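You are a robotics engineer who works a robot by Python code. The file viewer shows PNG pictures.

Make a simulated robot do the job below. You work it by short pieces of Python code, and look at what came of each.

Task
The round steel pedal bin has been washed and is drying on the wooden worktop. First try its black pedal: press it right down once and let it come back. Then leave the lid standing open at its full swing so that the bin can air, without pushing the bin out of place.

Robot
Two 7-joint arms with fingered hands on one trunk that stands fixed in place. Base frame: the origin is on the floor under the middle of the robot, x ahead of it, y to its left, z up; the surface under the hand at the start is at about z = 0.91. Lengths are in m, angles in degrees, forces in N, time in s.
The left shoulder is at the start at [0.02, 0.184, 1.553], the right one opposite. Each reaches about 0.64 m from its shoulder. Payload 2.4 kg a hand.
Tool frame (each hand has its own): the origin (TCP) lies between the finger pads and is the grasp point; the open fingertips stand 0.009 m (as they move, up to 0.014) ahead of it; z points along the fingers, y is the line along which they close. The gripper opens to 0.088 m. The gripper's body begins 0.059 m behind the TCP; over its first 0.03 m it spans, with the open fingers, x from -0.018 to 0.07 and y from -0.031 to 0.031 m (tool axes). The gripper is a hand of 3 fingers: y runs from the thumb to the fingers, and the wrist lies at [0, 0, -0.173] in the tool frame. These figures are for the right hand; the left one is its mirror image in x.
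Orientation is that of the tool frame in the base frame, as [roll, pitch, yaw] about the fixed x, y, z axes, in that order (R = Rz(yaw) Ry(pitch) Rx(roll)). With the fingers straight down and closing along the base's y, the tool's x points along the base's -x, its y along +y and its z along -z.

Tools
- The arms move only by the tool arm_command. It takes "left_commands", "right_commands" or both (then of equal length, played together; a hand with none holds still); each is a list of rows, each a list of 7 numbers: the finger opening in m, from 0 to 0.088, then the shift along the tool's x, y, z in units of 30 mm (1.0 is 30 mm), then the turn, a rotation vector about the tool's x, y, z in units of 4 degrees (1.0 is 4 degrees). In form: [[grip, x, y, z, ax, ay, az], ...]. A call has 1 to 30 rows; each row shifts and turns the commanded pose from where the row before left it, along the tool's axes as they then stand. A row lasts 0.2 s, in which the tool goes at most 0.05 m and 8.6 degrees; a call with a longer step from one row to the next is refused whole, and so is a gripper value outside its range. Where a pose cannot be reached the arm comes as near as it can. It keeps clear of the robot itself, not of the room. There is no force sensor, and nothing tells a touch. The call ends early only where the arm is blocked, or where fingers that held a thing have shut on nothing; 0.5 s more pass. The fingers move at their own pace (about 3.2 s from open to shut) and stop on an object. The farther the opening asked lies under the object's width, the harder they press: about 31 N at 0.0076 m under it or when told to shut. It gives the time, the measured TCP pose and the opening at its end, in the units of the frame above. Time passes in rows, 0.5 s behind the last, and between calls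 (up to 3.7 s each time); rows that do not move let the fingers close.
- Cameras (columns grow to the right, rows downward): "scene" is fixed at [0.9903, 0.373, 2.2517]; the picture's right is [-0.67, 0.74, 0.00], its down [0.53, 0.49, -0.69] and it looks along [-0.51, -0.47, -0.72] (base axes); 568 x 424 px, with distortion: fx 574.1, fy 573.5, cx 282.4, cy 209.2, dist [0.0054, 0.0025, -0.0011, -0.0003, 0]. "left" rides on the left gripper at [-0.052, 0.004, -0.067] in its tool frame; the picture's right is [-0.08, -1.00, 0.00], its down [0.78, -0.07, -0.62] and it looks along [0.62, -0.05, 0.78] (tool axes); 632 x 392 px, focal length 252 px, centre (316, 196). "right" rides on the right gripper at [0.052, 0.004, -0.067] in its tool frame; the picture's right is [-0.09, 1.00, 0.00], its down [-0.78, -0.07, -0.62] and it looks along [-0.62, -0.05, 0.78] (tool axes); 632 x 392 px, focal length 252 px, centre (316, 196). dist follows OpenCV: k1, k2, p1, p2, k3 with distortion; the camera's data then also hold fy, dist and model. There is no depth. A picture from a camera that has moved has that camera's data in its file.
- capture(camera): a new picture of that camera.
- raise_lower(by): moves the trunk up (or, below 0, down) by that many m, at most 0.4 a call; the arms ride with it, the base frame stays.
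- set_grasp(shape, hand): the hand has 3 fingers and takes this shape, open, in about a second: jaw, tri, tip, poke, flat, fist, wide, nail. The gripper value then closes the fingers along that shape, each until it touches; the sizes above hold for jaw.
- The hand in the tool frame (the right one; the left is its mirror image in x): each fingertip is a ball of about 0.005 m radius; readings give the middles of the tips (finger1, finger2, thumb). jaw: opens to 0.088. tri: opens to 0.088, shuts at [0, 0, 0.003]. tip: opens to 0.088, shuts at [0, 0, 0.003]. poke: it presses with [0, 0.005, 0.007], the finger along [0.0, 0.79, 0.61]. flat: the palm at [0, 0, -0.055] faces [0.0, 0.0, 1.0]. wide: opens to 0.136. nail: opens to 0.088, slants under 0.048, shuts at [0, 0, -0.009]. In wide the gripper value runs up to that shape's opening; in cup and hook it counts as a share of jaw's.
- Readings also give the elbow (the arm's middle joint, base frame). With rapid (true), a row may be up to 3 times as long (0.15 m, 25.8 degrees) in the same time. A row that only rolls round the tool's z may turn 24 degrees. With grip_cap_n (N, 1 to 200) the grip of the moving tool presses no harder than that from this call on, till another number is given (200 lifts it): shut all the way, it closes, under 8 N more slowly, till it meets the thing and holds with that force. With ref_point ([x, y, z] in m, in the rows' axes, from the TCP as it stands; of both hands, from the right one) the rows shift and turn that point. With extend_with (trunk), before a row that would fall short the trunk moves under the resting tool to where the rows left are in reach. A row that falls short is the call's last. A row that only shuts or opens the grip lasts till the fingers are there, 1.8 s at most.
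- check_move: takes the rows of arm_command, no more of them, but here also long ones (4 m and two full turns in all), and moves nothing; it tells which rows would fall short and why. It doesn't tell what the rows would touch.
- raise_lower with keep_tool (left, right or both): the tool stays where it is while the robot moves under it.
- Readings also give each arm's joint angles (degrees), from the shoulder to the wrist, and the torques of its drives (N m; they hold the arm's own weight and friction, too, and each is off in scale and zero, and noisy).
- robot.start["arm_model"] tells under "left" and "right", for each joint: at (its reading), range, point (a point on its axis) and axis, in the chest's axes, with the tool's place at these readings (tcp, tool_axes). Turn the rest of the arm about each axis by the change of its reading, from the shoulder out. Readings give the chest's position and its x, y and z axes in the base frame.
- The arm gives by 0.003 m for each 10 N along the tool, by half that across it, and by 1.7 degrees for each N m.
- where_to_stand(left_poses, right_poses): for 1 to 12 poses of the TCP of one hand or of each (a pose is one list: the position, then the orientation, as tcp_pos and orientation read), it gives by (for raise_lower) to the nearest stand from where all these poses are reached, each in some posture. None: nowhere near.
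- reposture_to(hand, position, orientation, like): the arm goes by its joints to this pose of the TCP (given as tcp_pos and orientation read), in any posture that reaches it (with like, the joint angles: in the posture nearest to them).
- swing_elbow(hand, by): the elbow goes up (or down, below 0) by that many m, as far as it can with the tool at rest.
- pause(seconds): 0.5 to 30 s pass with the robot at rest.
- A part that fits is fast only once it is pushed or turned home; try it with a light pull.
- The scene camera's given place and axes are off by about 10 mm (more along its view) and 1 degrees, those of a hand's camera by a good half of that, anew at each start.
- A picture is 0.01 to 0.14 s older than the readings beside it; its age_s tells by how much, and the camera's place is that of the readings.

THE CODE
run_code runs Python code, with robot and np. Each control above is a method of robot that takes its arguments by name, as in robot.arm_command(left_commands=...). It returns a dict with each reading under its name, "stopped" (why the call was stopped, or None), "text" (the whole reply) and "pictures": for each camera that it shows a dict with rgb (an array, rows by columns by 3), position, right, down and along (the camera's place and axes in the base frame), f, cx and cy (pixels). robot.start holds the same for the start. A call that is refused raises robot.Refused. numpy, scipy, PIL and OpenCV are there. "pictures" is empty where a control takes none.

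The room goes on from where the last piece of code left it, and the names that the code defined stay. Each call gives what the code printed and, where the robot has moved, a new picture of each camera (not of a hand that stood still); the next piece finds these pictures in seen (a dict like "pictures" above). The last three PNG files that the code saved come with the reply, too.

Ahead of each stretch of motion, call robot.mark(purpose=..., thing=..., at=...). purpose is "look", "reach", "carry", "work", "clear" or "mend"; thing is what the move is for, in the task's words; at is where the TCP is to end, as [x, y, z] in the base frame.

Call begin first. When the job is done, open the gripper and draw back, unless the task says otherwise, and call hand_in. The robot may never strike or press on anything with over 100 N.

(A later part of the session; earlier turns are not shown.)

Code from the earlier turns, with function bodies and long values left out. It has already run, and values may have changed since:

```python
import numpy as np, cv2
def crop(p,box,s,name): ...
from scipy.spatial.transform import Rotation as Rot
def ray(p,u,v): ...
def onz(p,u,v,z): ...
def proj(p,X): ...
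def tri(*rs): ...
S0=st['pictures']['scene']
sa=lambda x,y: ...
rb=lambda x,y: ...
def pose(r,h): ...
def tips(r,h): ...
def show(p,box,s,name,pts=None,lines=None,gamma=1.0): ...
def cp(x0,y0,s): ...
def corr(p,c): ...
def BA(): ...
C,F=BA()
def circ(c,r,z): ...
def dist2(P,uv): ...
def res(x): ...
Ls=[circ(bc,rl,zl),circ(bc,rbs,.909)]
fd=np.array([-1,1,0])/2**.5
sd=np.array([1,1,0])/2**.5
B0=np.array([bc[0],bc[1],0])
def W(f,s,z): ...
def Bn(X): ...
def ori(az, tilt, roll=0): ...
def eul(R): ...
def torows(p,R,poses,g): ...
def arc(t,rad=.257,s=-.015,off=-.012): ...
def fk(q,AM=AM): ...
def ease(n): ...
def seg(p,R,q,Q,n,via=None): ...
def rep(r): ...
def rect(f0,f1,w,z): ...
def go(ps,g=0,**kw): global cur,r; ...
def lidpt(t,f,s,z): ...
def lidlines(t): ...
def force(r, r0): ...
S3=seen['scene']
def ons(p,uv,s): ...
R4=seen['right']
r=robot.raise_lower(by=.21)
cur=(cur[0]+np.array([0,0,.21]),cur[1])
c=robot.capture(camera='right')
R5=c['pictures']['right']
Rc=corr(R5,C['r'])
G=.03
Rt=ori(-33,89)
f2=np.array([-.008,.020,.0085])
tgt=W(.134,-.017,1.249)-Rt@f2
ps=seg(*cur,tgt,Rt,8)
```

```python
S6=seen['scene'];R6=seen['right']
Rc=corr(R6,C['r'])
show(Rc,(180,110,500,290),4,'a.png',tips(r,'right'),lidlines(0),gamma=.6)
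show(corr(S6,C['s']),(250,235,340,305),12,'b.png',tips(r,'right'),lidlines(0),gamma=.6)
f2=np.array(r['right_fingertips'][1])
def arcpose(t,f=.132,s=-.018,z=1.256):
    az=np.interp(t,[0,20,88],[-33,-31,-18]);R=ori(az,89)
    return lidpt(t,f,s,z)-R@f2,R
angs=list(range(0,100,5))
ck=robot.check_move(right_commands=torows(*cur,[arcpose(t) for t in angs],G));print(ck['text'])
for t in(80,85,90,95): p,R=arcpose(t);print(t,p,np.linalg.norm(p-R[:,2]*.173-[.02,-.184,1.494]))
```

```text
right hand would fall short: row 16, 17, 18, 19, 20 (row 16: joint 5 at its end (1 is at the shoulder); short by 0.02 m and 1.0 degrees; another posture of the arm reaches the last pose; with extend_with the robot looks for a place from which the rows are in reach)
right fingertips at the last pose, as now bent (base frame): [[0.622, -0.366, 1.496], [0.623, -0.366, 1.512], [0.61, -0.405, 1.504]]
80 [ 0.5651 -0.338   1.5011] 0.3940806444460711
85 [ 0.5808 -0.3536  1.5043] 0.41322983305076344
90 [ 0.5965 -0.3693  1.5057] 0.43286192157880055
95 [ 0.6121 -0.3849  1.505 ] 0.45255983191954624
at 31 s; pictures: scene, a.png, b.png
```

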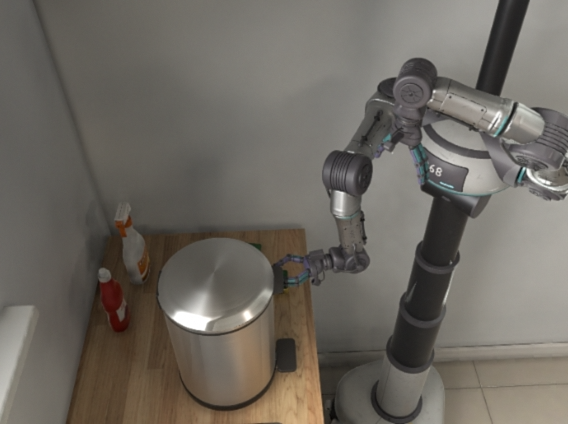

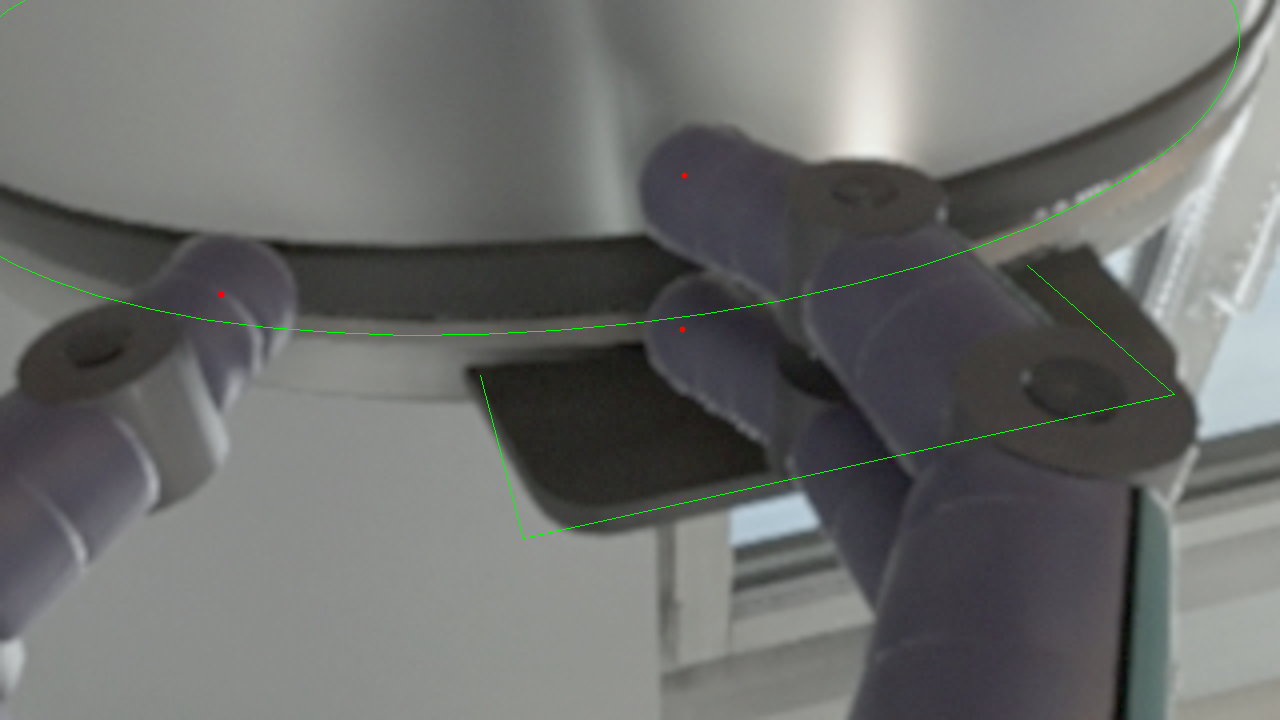

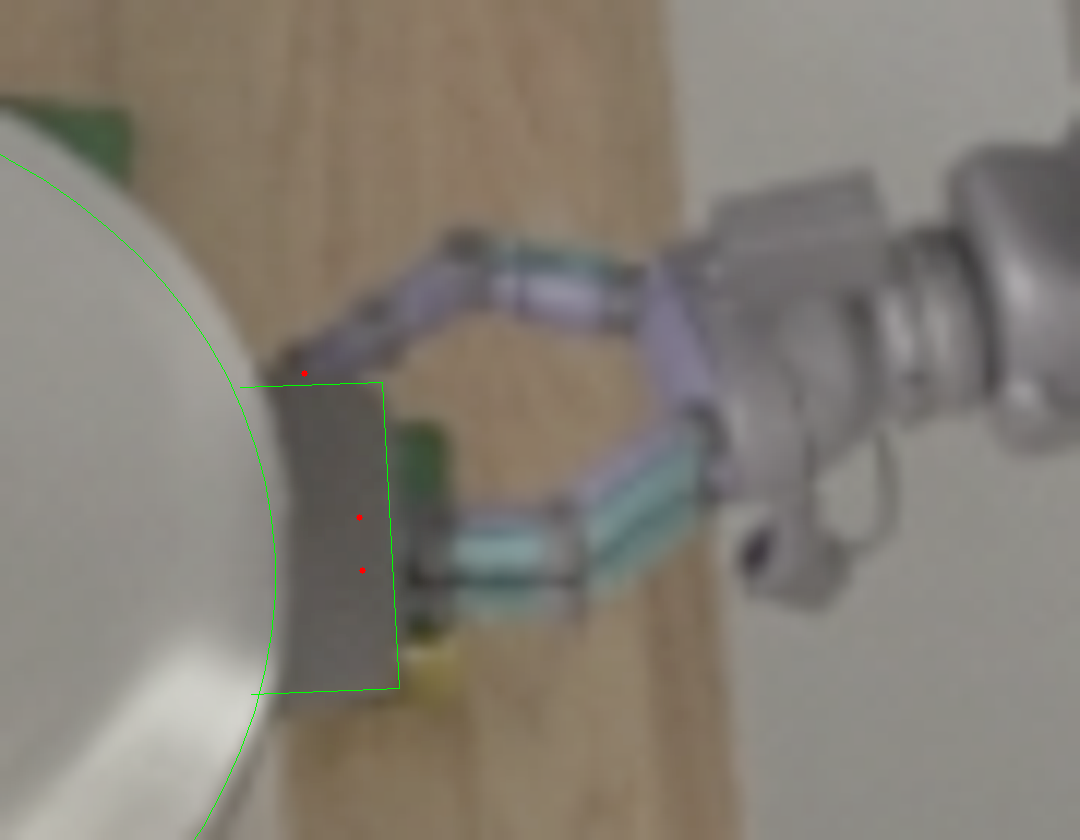

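```python
def mk(azs,tls=(89,89,89,89)):
    def ap(t,f=.132,s=-.018,z=1.256):
        R=ori(np.interp(t,[0,60,80,96],azs),np.interp(t,[0,60,80,96],tls))
        return lidpt(t,f,s,z)-R@f2,R
    return ap
angs=list(range(0,90,5))+[88,90,92,94,96,98]
for azs in[(-33,-32,-28,-22),(-33,-35,-31,-24),(-33,-36,-34,-28),(-33,-30,-25,-20)]:
    ap=mk(azs)
    print(azs,robot.check_move(right_commands=torows(*cur,[ap(t) for t in angs],G))['text'].split('\n')[0])
print(list(enumerate(angs,1)))
```

```text
(-33, -32, -28, -22) every row is in reach
(-33, -35, -31, -24) every row is in reach
(-33, -36, -34, -28) every row is in reach
(-33, -30, -25, -20) right hand would fall short: row 20, 21, 23 (row 20: joint 5 at its end (1 is at the shoulder); short by 0.007 m and 1.0 degrees; another posture of the arm reaches the last pose; with extend_with the robot looks for a place from which the rows are in reach)
[(1, 0), (2, 5), (3, 10), (4, 15), (5, 20), (6, 25), (7, 30), (8, 35), (9, 40), (10, 45), (11, 50), (12, 55), (13, 60), (14, 65), (15, 70), (16, 75), (17, 80), (18, 85), (19, 88), (20, 90), (21, 92), (22, 94), (23, 96), (24, 98)]
at 31 s; pictures: scene
```

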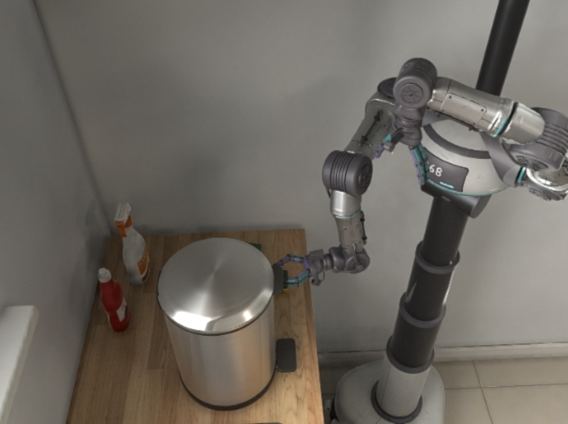

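```python
ap=mk((-33,-35,-31,-24))
ch=np.array(r['chest position']);q=np.array(r['right_joint angles'],float)
lp,lR=pose(r,'left')
LP=np.array([lp+lR@np.array(v) for v in[(0,-.05,.003),(0,-.052,-.03),(0,-.035,-.07),(0,-.03,-.12),(0,-.035,-.173)]])
def sdist(a,b,P):
    t=np.clip((P-a)@(b-a)/((b-a)@(b-a)),0,1);return np.linalg.norm(a+t[:,None]*(b-a)-P,axis=1).min()
for t in range(0,96,5):
    p,R=ap(t)
    for _ in range(20):
        x,Rx,P,A=fk(q);J=np.vstack([np.cross(A,x-P).T,A.T])
        e=np.r_[p-ch-x,Rot.from_matrix(R@Rx.T).as_rotvec()]
        q+=np.degrees(np.linalg.pinv(J)@e)*.5
    P=P+ch
    print(t,q.round(0),P[3],round(sdist(P[3],P[5],LP),3),round(sdist(P[4],P[5],LP),3),round(sdist(P[1],P[3],LP),3))
```

```text
0 [  90.   -9.   11.   91. -138.  -97.   83.] [ 0.2545 -0.1403  1.4688] 0.127 0.178 0.127
5 [  95.   -9.   12.   96. -137.  -97.   82.] [ 0.256  -0.1415  1.4907] 0.112 0.158 0.112
10 [ 100.   -8.   13.  101. -136.  -97.   82.] [ 0.2558 -0.1438  1.5123] 0.102 0.139 0.102
15 [ 105.   -7.   14.  104. -136.  -96.   81.] [ 0.2539 -0.1473  1.5332] 0.096 0.122 0.096
20 [ 110.   -6.   14.  107. -136.  -94.   80.] [ 0.2504 -0.1518  1.5532] 0.096 0.108 0.097
25 [ 115.   -5.   14.  109. -136.  -92.   78.] [ 0.2456 -0.1572  1.5719] 0.097 0.099 0.103
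30 [ 119.   -4.   14.  110. -137.  -89.   76.] [ 0.2398 -0.1634  1.5887] 0.099 0.095 0.109
35 [ 123.   -2.   13.  110. -137.  -86.   74.] [ 0.2335 -0.1702  1.6033] 0.102 0.097 0.117
40 [ 126.   -0.   12.  109. -138.  -82.   71.] [ 0.2273 -0.1773  1.6154] 0.105 0.102 0.127
45 [ 129.    1.   11.  108. -139.  -79.   69.] [ 0.2217 -0.1846  1.6247] 0.11 0.108 0.137
50 [ 131.    3.   10.  105. -140.  -75.   66.] [ 0.2172 -0.1919  1.6313] 0.116 0.116 0.147
55 [ 132.    4.    8.  102. -140.  -70.   64.] [ 0.2142 -0.199   1.6351] 0.124 0.125 0.155
60 [ 132.    6.    7.   98. -141.  -66.   61.] [ 0.2128 -0.2058  1.6361] 0.133 0.135 0.162
65 [ 132.    8.    6.   93. -143.  -61.   59.] [ 0.2122 -0.2146  1.6352] 0.146 0.148 0.17
70 [ 131.   10.    5.   88. -145.  -56.   58.] [ 0.2134 -0.2231  1.6315] 0.158 0.161 0.177
75 [ 130.   12.    4.   82. -147.  -51.   56.] [ 0.2163 -0.231   1.6248] 0.169 0.173 0.182
80 [ 127.   13.    3.   74. -148.  -45.   55.] [ 0.2207 -0.2382  1.6148] 0.179 0.185 0.186
85 [ 124.   16.    3.   65. -151.  -38.   55.] [ 0.2257 -0.2475  1.6012] 0.191 0.199 0.193
90 [ 119.   18.    4.   54. -154.  -31.   56.] [ 0.2322 -0.2552  1.5817] 0.199 0.214 0.199
95 [ 111.   19.    5.   38. -155.  -20.   56.] [ 0.2408 -0.2599  1.5509] 0.204 0.225 0.202
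at 31 s; pictures: none, as the robot has not moved
```

```python
angs=[-1.2,0,1.5,3.5,6,9,12.5,16,20,24,28,32,36,40,44,48,52,56,60,64,67.5,71,74,76.5,78]
robot.mark(purpose='work',thing='lid',at=list(ap(78)[0]))
go([ap(t) for t in angs],G);r_a1=r
print(Bn(tips(r,'right')),Bn(lidpt(78,.132,-.018,1.256)))
```

```text
stopped None t 36.7 tcp [ 0.557  -0.3286  1.4983] bin [-0.0662 -0.0364  1.4983] ori [-174.0, 88.6, 154.4] gap 0.0298
 tips [[0.0084, 0.02, 0.0034], [-0.0074, 0.0198, 0.0033], [0.0, -0.0212, 0.0036]] 
 q [128.7, 12.4, 3.3, 77.1, -146.8, -47.0, 55.2] tau [7.55, -1.06, 0.16, -2.16, -0.15, -0.23, -0.02] elbow [0.2203, -0.234, 1.6181] chest [-0.0004, -0.0004, 1.4943]
 cmd bin [-0.0658 -0.0381  1.4993] err [-0.0004  0.0017 -0.001 ]
[[-0.0647 -0.0162  1.4898]
 [-0.065  -0.0163  1.5056]
 [-0.0746 -0.0562  1.4983]] [[-0.0645 -0.018   1.5066]]
at 37 s; pictures: scene, right
```

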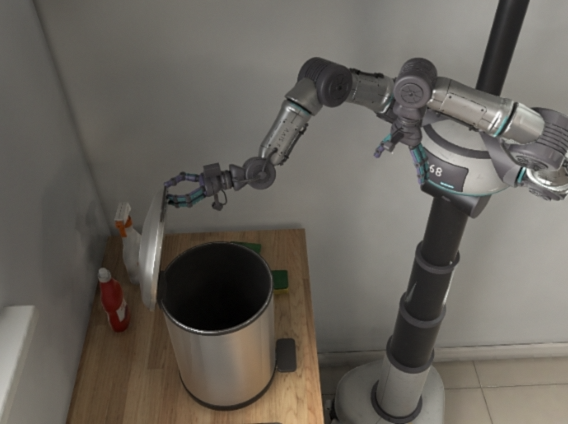

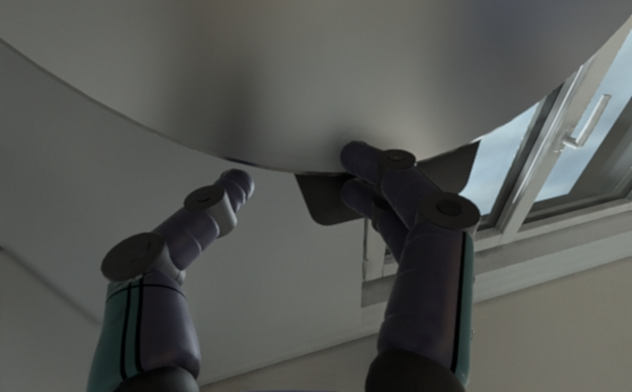

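```python
S7=seen['scene'];R7=seen['right']
robot.mark(purpose='work',thing='lid',at=list(ap(87)[0]))
go([ap(t) for t in[79,80.5,82,83.5,85,86.2,87]],G);r_a2=r
print(Bn(tips(r,'right')))
```

```text
stopped None t 38.3 tcp [ 0.5856 -0.3565  1.5039] bin [-0.1062 -0.0359  1.5039] ori [-175.3, 88.8, 156.7] gap 0.0298
 tips [[0.0084, 0.02, 0.0034], [-0.0074, 0.0198, 0.0033], [0.0, -0.0212, 0.0036]] 
 q [122.3, 16.0, 3.1, 61.3, -151.2, -35.1, 54.6] tau [7.66, -0.92, 0.3, -2.25, -0.18, -0.22, 0.01] elbow [0.2293, -0.247, 1.5945] chest [-0.0003, -0.0005, 1.4943]
 cmd bin [-0.1063 -0.0379  1.5051] err [ 0.0001  0.002  -0.0012]
[[-0.1034 -0.0158  1.4954]
 [-0.1037 -0.0159  1.5112]
 [-0.1158 -0.0551  1.5039]]
at 38 s; pictures: scene, right
```

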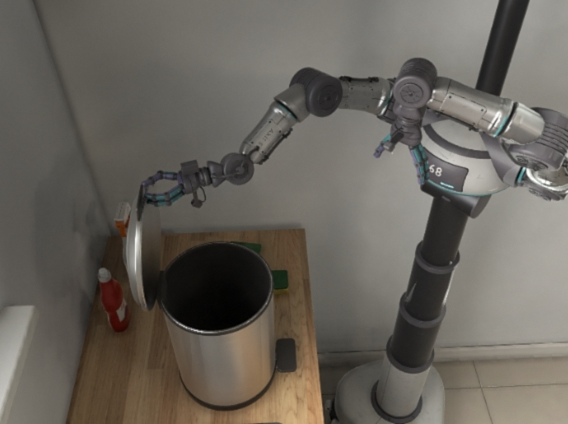

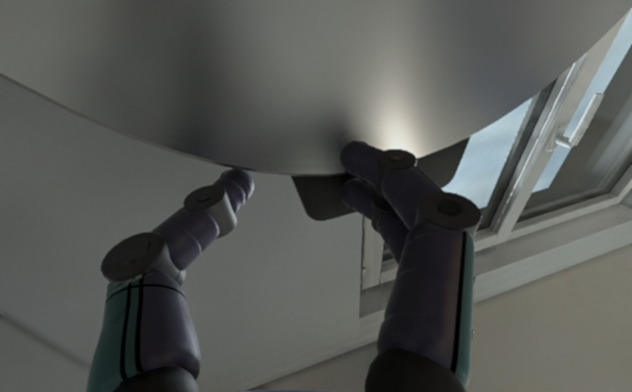

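```python
S8=seen['scene'];R8=seen['right']
def shift(a,b,box):
    g=lambda p:cv2.cvtColor(p['rgb'][box[1]:box[3],box[0]:box[2]],cv2.COLOR_RGB2GRAY).astype(np.float32)
    M=np.eye(2,3,dtype=np.float32)
    cc,M=cv2.findTransformECC(g(a),g(b),M,cv2.MOTION_TRANSLATION,(3,100,1e-6),None,3);return M[:,2]
def chk(S):
    print('rim',shift(S3,S,(205,255,270,345)),'foot',shift(S0,S,(178,375,262,415)),'ref',shift(S0,S,(90,262,122,340)))
S8b=robot.capture(camera='scene')['pictures']['scene'];chk(S8);chk(S8b)
show(corr(S8b,C['s']),(100,160,300,424),4,'a.png',tips(r,'right'),lidlines(88)+Ls,gamma=.7)
show(corr(R8,C['r']),(0,0,632,392),2,'b.png',tips(r,'right'),[L[(L-R8['position'])@R8['along']>.01] for L in lidlines(87.3)],gamma=.7)
```

```text
rim [-0.07    0.0611] foot [ 0.0046 -0.0058] ref [-0.264   0.0029]
rim [-0.0783  0.0781] foot [ 0.0216 -0.01  ] ref [-0.2585  0.0048]
at 38 s; pictures: a.png, b.png
```

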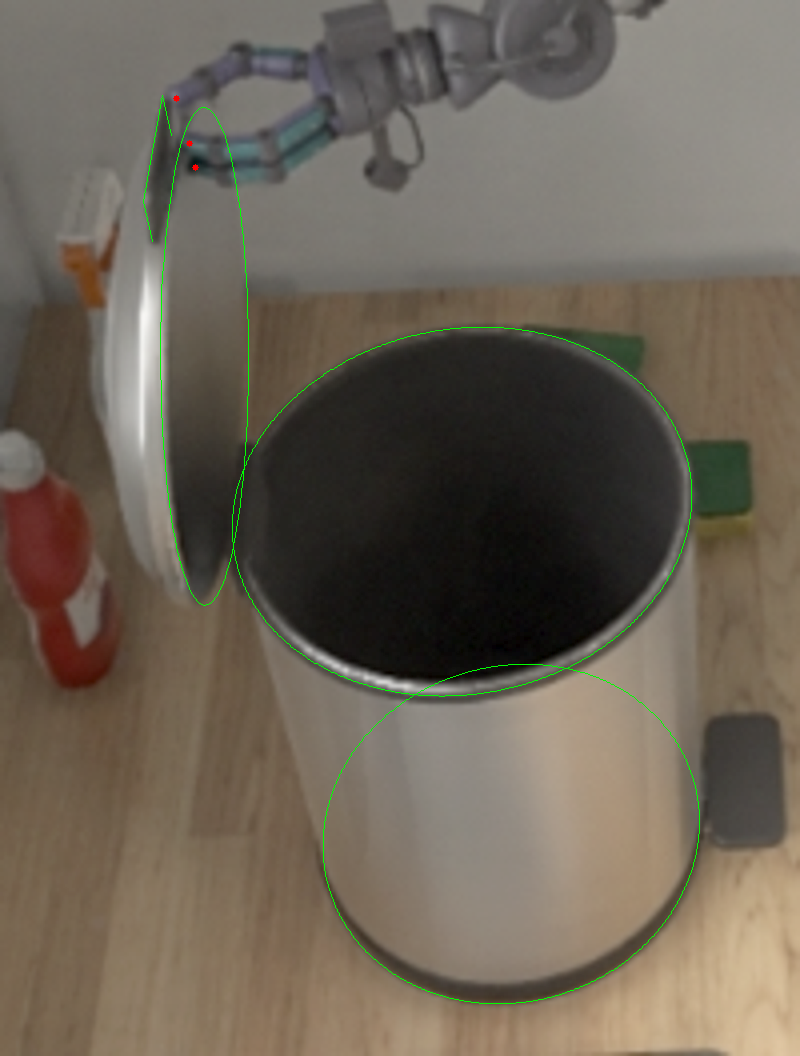

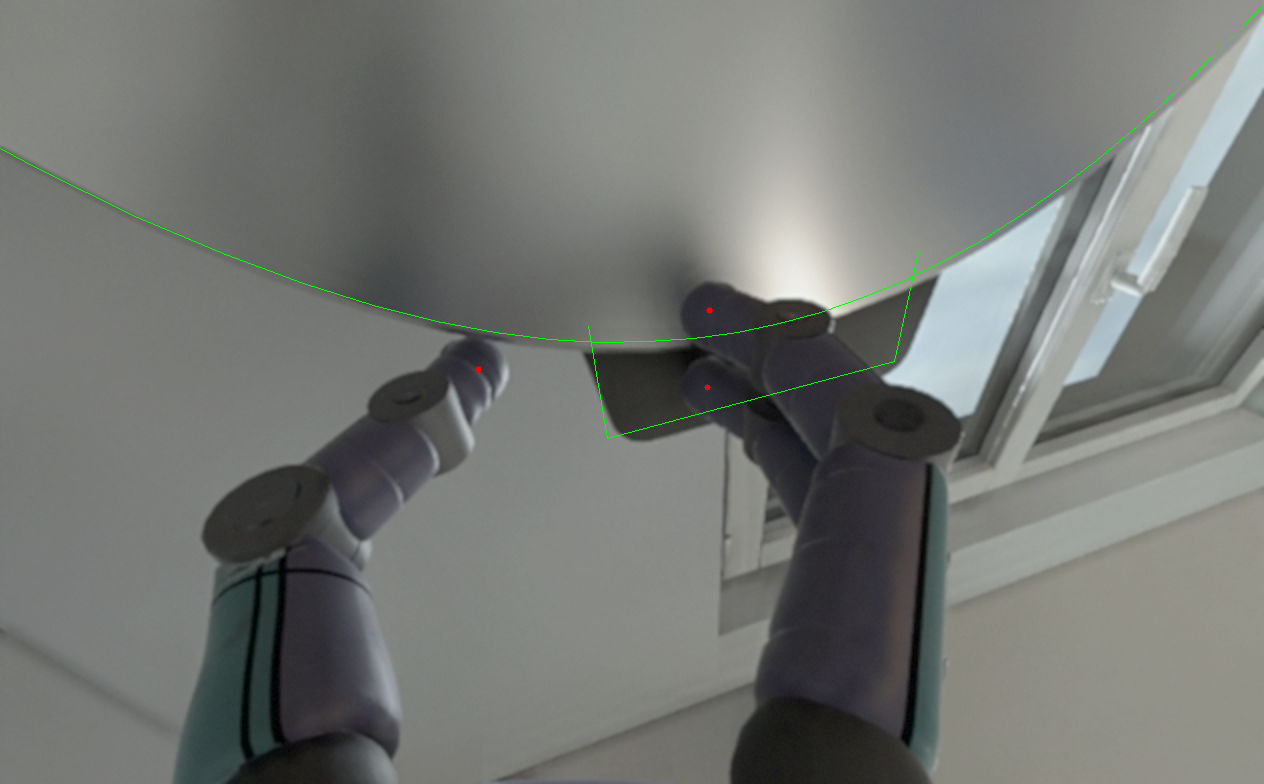

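```python
robot.mark(purpose='work',thing='lid',at=list(ap(92)[0]))
go([ap(t) for t in[88,89,90,91,92]],G);r_a3=r
print(Bn(tips(r,'right')))
```

```text
stopped None t 39.7 tcp [ 0.6017 -0.3732  1.5044] bin [-0.1293 -0.0363  1.5044] ori [169.5, 89.1, 143.9] gap 0.0298
 tips [[0.0084, 0.02, 0.0034], [-0.0074, 0.0198, 0.0033], [0.0, -0.0212, 0.0036]] 
 q [116.2, 18.2, 4.2, 49.1, -155.2, -27.3, 56.1] tau [8.01, -1.6, 0.14, -2.39, -0.1, -0.25, -0.04] elbow [0.2358, -0.258, 1.5686] chest [-0.0003, -0.0005, 1.4943]
 cmd bin [-0.1291 -0.0378  1.5056] err [-0.0002  0.0015 -0.0012]
[[-0.1258 -0.0163  1.496 ]
 [-0.126  -0.0165  1.5118]
 [-0.1398 -0.0551  1.5043]]
at 40 s; pictures: scene, right
```

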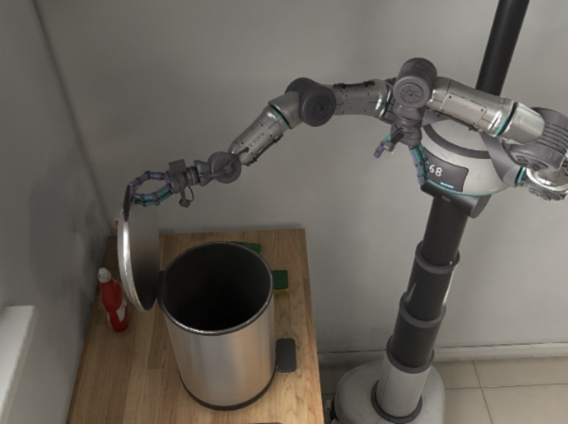

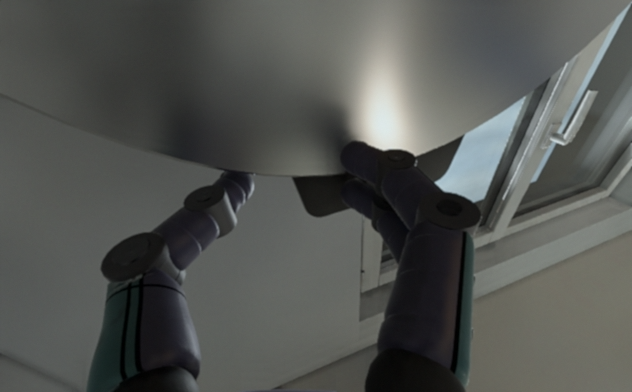

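```python
S9=seen['scene'];R9=seen['right']
S9b=robot.capture(camera='scene')['pictures']['scene'];chk(S9);chk(S9b)
R9b=robot.capture(camera='right')['pictures']['right']
show(corr(S9b,C['s']),(100,160,300,424),4,'a.png',tips(r,'right'),lidlines(92.5)+Ls,gamma=.7)
show(corr(R9b,C['r']),(0,0,632,392),2,'b.png',tips(r,'right'),[L[(L-R9['position'])@R9['along']>.01] for L in lidlines(92.5)],gamma=.7)
```

```text
rim [-0.0815  0.1078] foot [0.0271 0.0013] ref [-1.0456  0.1612]
rim [-0.085   0.0913] foot [ 0.0268 -0.0085] ref [-1.0561  0.201 ]
at 40 s; pictures: a.png, b.png
```

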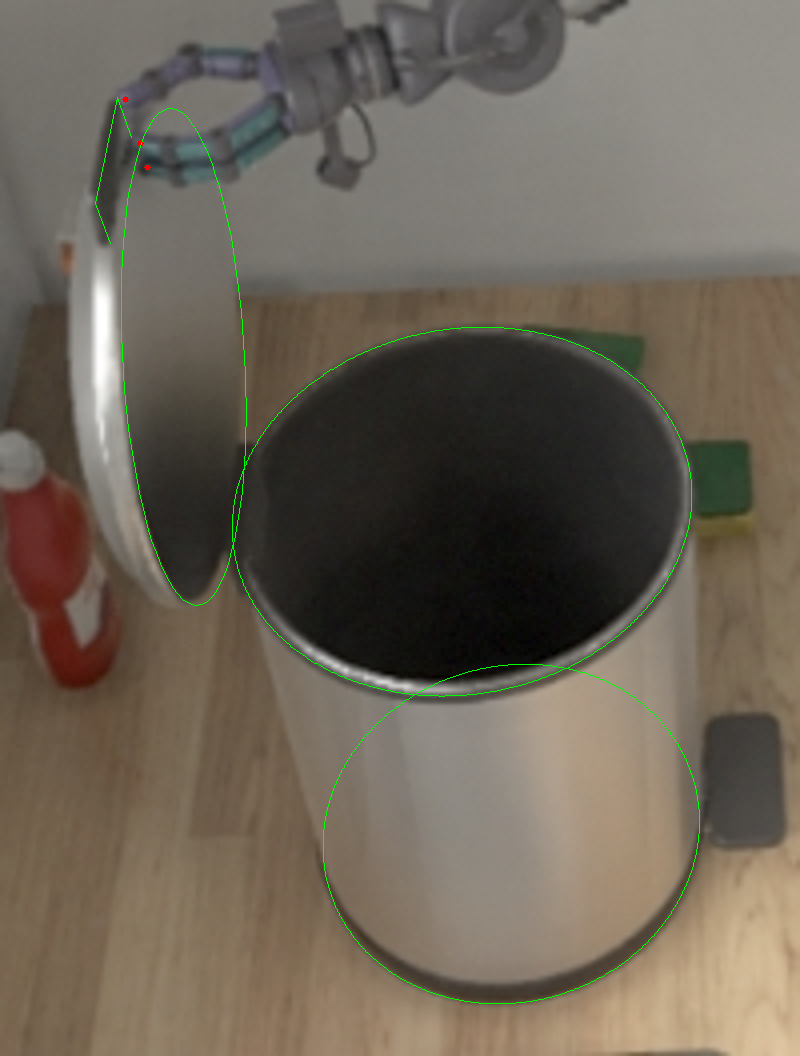

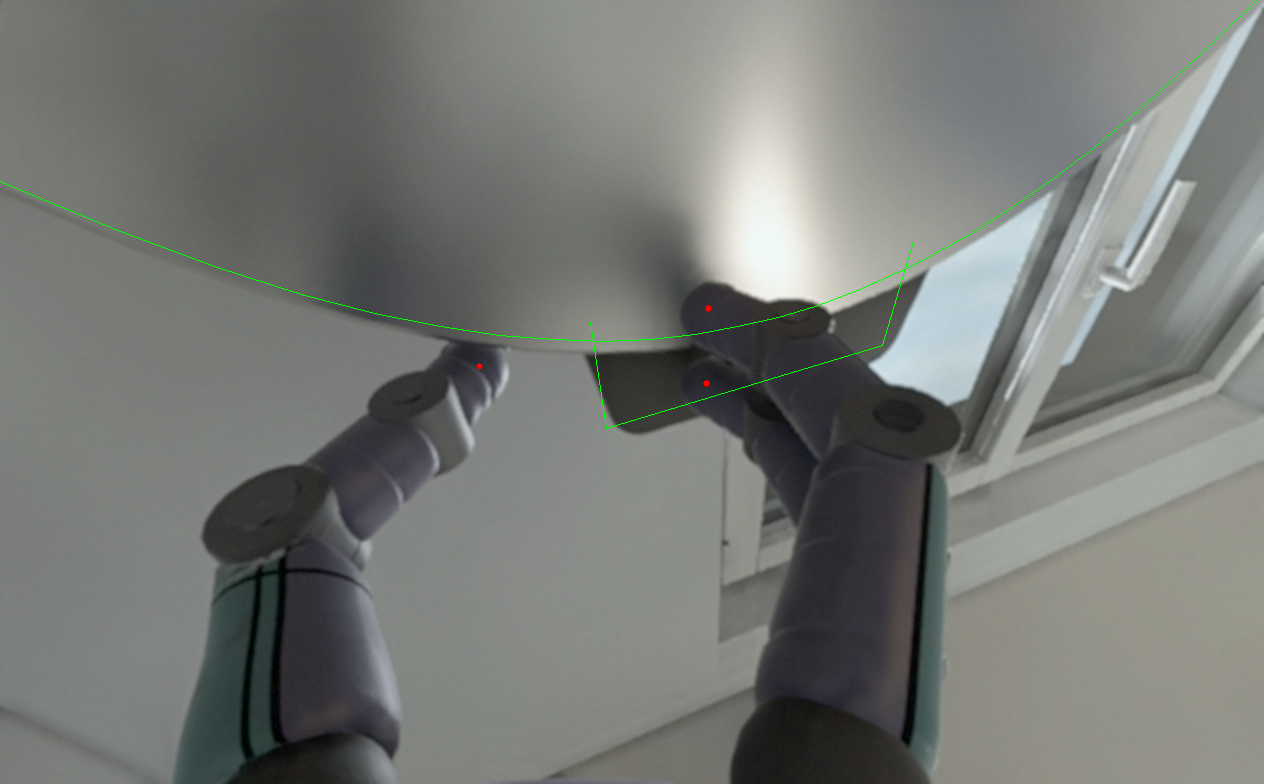

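```python
robot.mark(purpose='work',thing='lid',at=list(ap(96)[0]))
go([ap(t) for t in[93,94,95,96]],G);r_a4=r
print(Bn(tips(r,'right')))
S10=robot.capture(camera='scene')['pictures']['scene'];chk(S10)
show(corr(S10,C['s']),(90,160,300,424),4,'a.png',tips(r,'right'),lidlines(96.5)+Ls,gamma=.7)
```

```text
stopped None t 41.1 tcp [ 0.6138 -0.3836  1.5044] bin [-0.1453 -0.0351  1.5044] ori [167.7, 89.0, 143.9] gap 0.0305
 tips [[0.008, 0.0218, 0.0029], [-0.0074, 0.0198, 0.0033], [0.0, -0.0212, 0.0036]] 
 q [109.0, 18.9, 5.1, 34.3, -155.1, -18.0, 55.6] tau [7.37, -0.07, -0.32, -2.56, 0.07, -0.19, -0.11] elbow [0.2431, -0.2622, 1.5413] chest [-0.001, 0.001, 1.4928]
 cmd bin [-0.1474 -0.0377  1.5047] err [ 0.0021  0.0026 -0.0003]
[[-0.1399 -0.0138  1.4964]
 [-0.1413 -0.0154  1.5118]
 [-0.1563 -0.0536  1.5043]]
rim [-2.4487 -3.0032] foot [-1.8946 -2.8236] ref [-1.3681  0.5096]
at 41 s; pictures: scene, right, a.png
```

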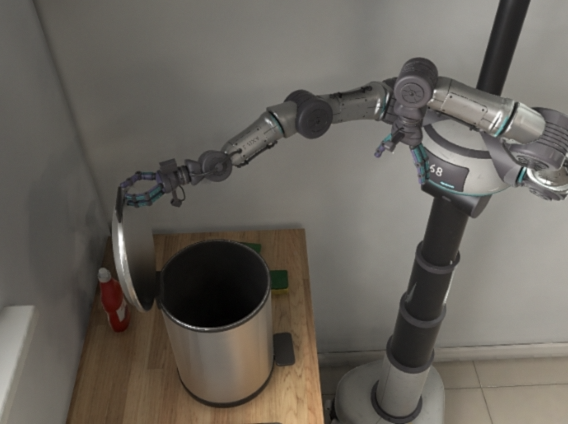

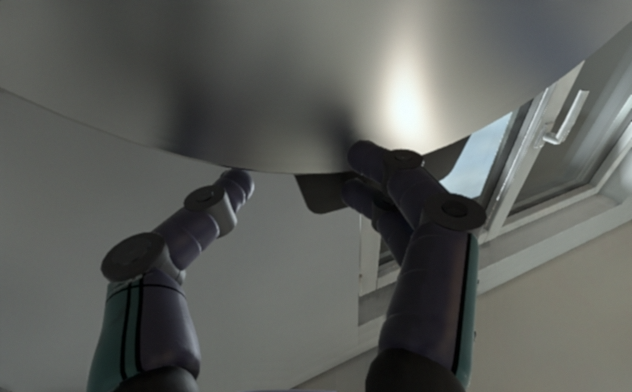

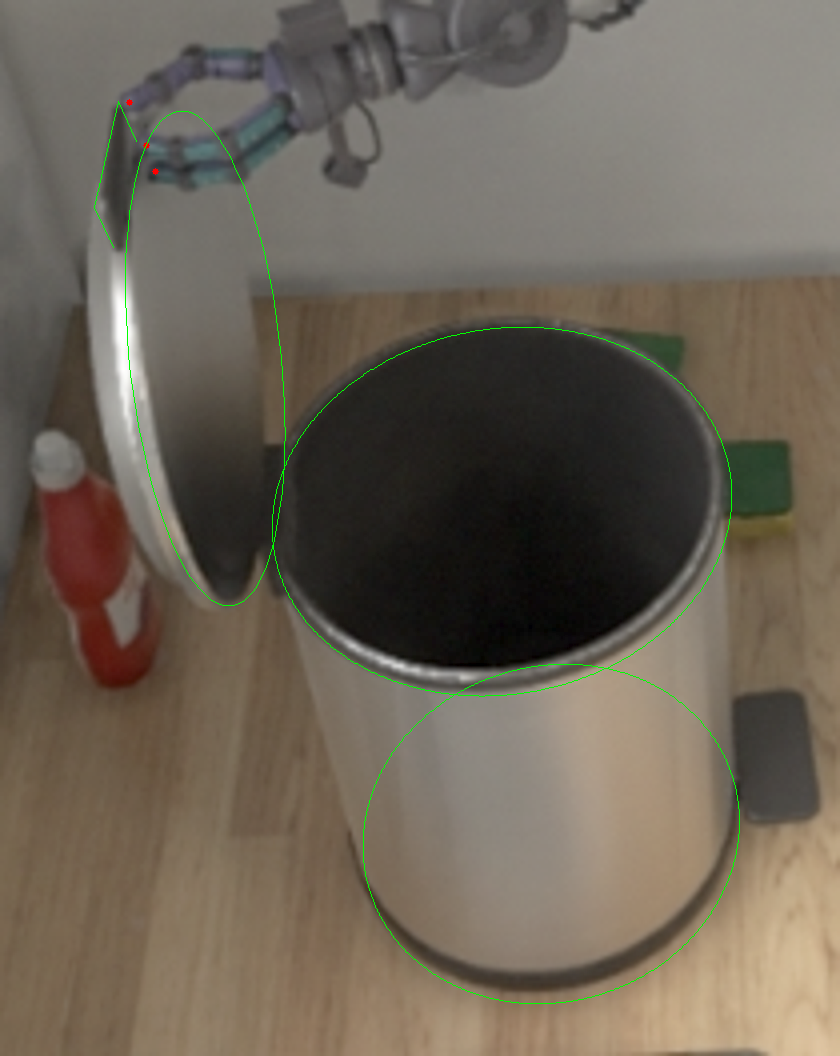

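```python
robot.mark(purpose='clear',thing='lid',at=list(ap(88)[0]))
go([ap(t) for t in[95.6,95.1,94.6,94.1,93.6,93.1,92.6,92,91.2,90.2,89,88]],G);r_a5=r
print(Bn(tips(r,'right')))
S11=robot.capture(camera='scene')['pictures']['scene'];chk(S11)
show(corr(S11,C['s']),(90,160,300,424),4,'a.png',tips(r,'right'),lidlines(92.5)+Ls,gamma=.7)
```

```text
stopped None t 44.0 tcp [ 0.588  -0.3604  1.505 ] bin [-0.1106 -0.037   1.505 ] ori [-175.1, 88.6, 157.5] gap 0.0293
 tips [[0.0086, 0.0202, 0.0029], [-0.0074, 0.0198, 0.0033], [0.0, -0.0212, 0.0036]] 
 q [121.3, 16.6, 3.3, 59.2, -152.7, -33.3, 55.1] tau [8.35, -1.61, 0.37, -2.22, -0.17, -0.29, 0.01] elbow [0.2322, -0.2516, 1.5893] chest [-0.0008, 0.0003, 1.4932]
 cmd bin [-0.1109 -0.0379  1.5054] err [ 0.0002  0.001  -0.0004]
[[-0.1071 -0.0169  1.4963]
 [-0.1079 -0.017   1.5123]
 [-0.1205 -0.0561  1.505 ]]
rim [-2.5104 -3.1886] foot [-1.9754 -2.9622] ref [-1.3571  0.5204]
at 44 s; pictures: scene, right, a.png
```

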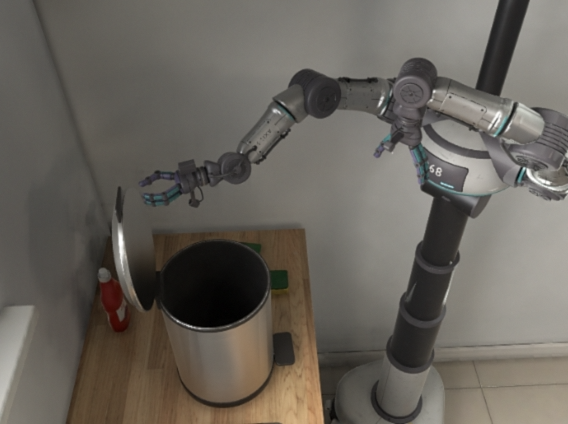

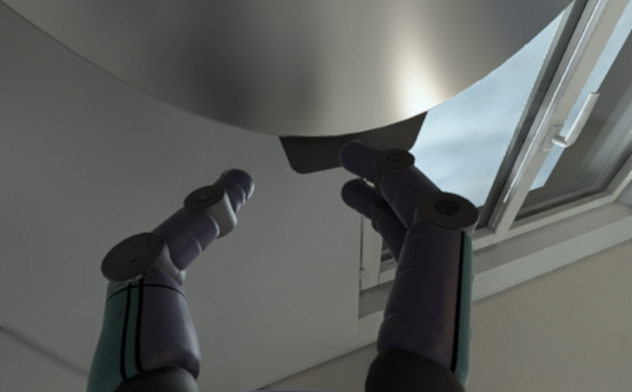

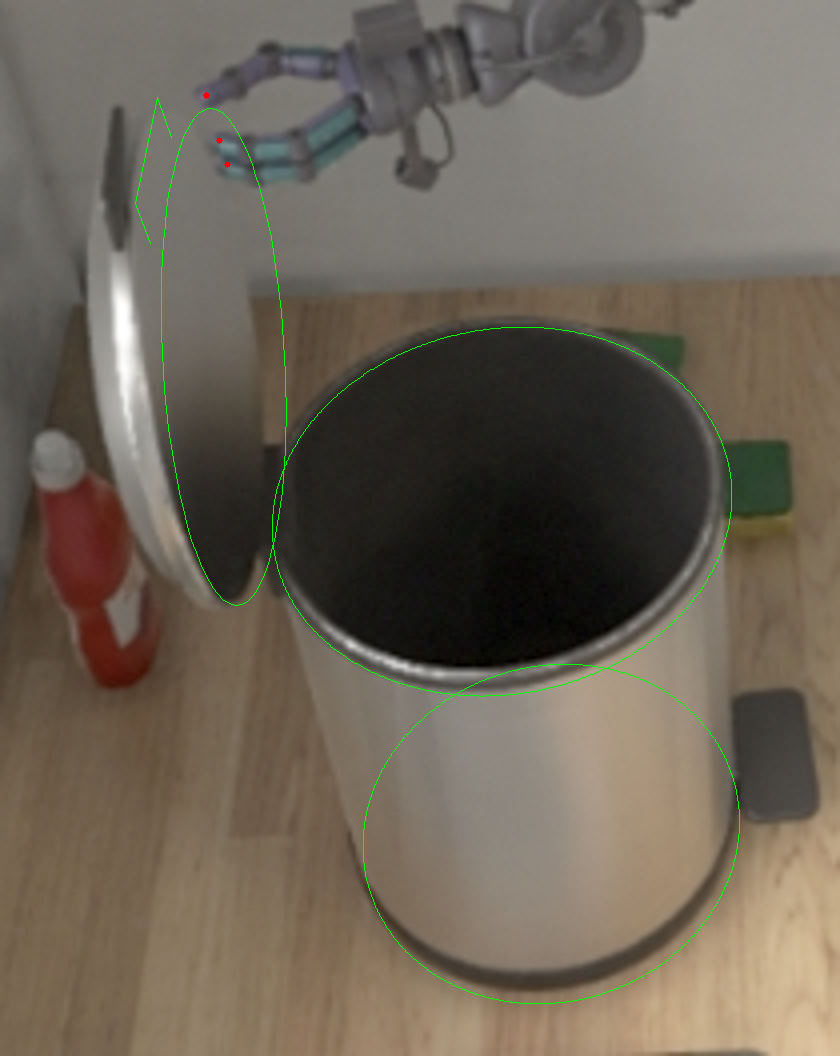

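```python
Sc=corr(S11,C['s']);c4=cp(90,160,4)
ped=[onz(Sc,*c4(*q),.95) for q in[(803,687),(823,818)]]
print('pedal',Bn(np.array(ped)),Bn(np.array([F['pfo'],F['pno']])))
u=proj(Sc,W(0,.121,.909))[0];d1=Bn(onz(Sc,*(u+[-1.975,-2.96]),.909))[0]-[0,.121,.909];print('foot shift',d1)
pm2=Bn(np.mean(ped,axis=0))[0];yaw=np.degrees(np.arctan2(-(pm2[1]-d1[1]),pm2[0]-d1[0]))-.55;print('yaw',yaw)
def mv(L): return (L-B0)@Rot.from_euler('z',yaw,degrees=True).as_matrix().T+B0+d1[0]*fd+d1[1]*sd
show(Sc,(90,160,300,424),4,'a.png',None,[mv(L) for L in lidlines(95)+Ls+[rect(.127,.175,.046,.95)]],gamma=.7)
R11=seen['right']
show(corr(R11,C['r']),(0,0,632,392),2,'b.png',None,[L[(L-R11['position'])@R11['along']>.01] for L in map(mv,lidlines(95))],gamma=.7)
```

```text
pedal [[ 0.1664 -0.0681  0.95  ]
 [ 0.1736  0.0278  0.95  ]] [[ 0.1772 -0.0478  0.9513]
 [ 0.1753  0.0444  0.9495]]
foot shift [-0.005  -0.0078  0.    ]
yaw 3.4894238380478457
at 44 s; pictures: a.png, b.png
```

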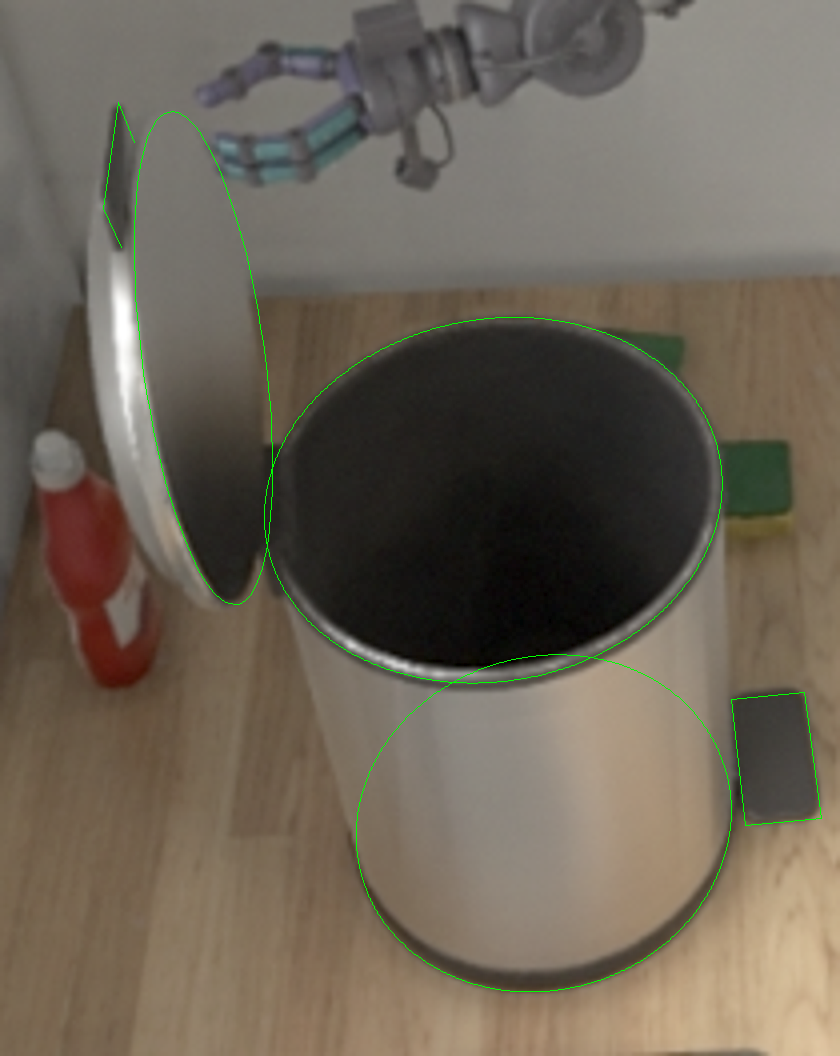

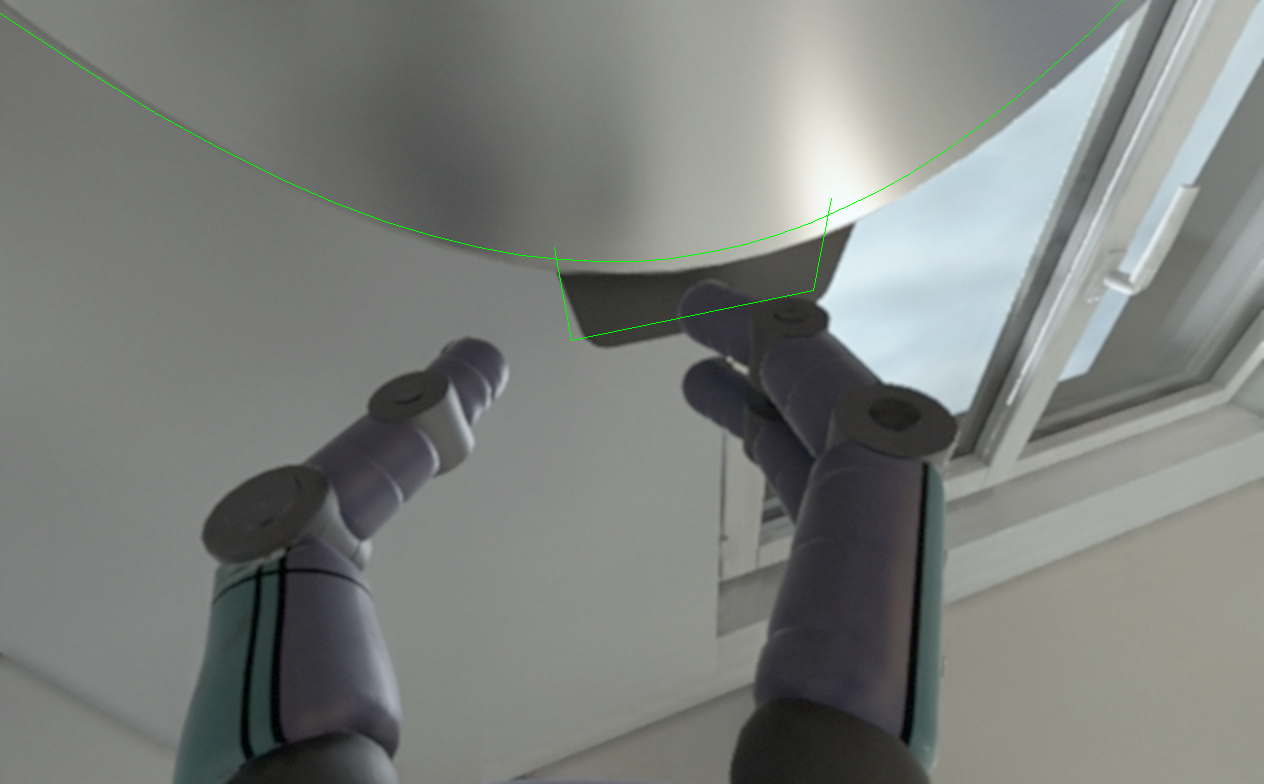

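```python
end=W(.09,-.085,1.505)
ps=seg(*cur,end,ori(-28,89),12)
ck=robot.check_move(right_commands=torows(*cur,ps,.088));print(ck['text'])
if 'every row is in reach' in ck['text']:
    robot.mark(purpose='clear',thing='lid',at=list(end))
    go(ps,.088)
```

```text
every row is in reach
right fingertips at the last pose, as now bent (base frame): [[0.425, -0.235, 1.496], [0.426, -0.236, 1.512], [0.406, -0.271, 1.504]]
stopped None t 46.6 tcp [ 0.4128 -0.2509  1.5041] bin [ 0.0907 -0.0834  1.5041] ori [-175.8, 88.7, 156.7] gap 0.0874
 tips [[0.0081, 0.0491, 0.0035], [-0.0076, 0.049, 0.0027], [0.0005, -0.0496, 0.0032]] 
 q [153.4, 11.2, 10.0, 130.6, -147.8, -75.6, 64.9] tau [4.84, -0.99, 0.48, -1.54, -0.12, -0.23, -0.04] elbow [0.1483, -0.226, 1.6937] chest [0.0004, -0.0006, 1.4938]
 cmd bin [ 0.09  -0.085  1.505] err [ 0.0007  0.0016 -0.0009]
at 47 s; pictures: scene, right
```

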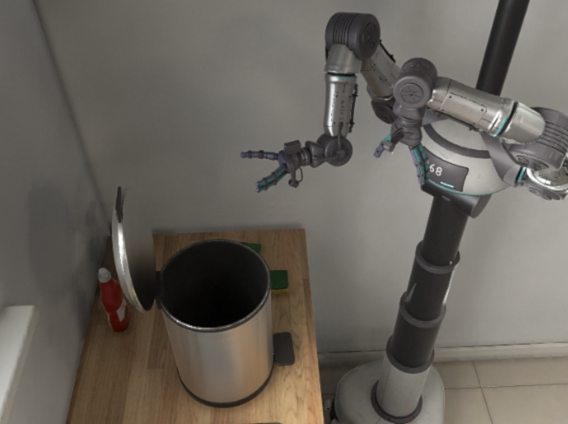

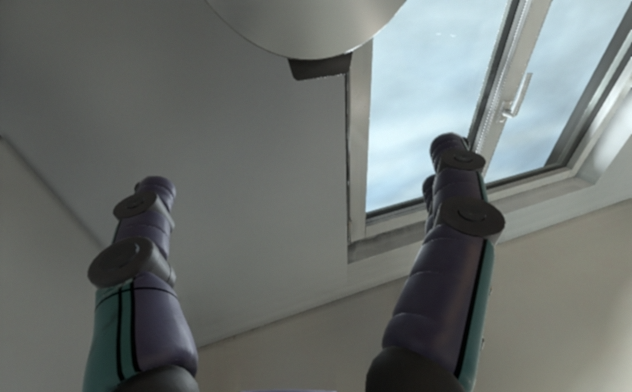

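```python
S12=robot.capture(camera='scene')['pictures']['scene']
print('lid vs released',shift(S11,S12,(106,180,134,300)),'lid vs pushed to stop',shift(S10,S12,(106,215,134,300)));chk(S12)
```

```text
lid vs released [0.0043 0.0082] lid vs pushed to stop [ 0.0118 -0.0795]
rim [-2.5365 -3.1881] foot [-1.9922 -2.9768] ref [-1.3339  0.5395]
at 47 s; pictures: none, as the robot has not moved
```

Request:
hand_in()

```text
Handed in.
```

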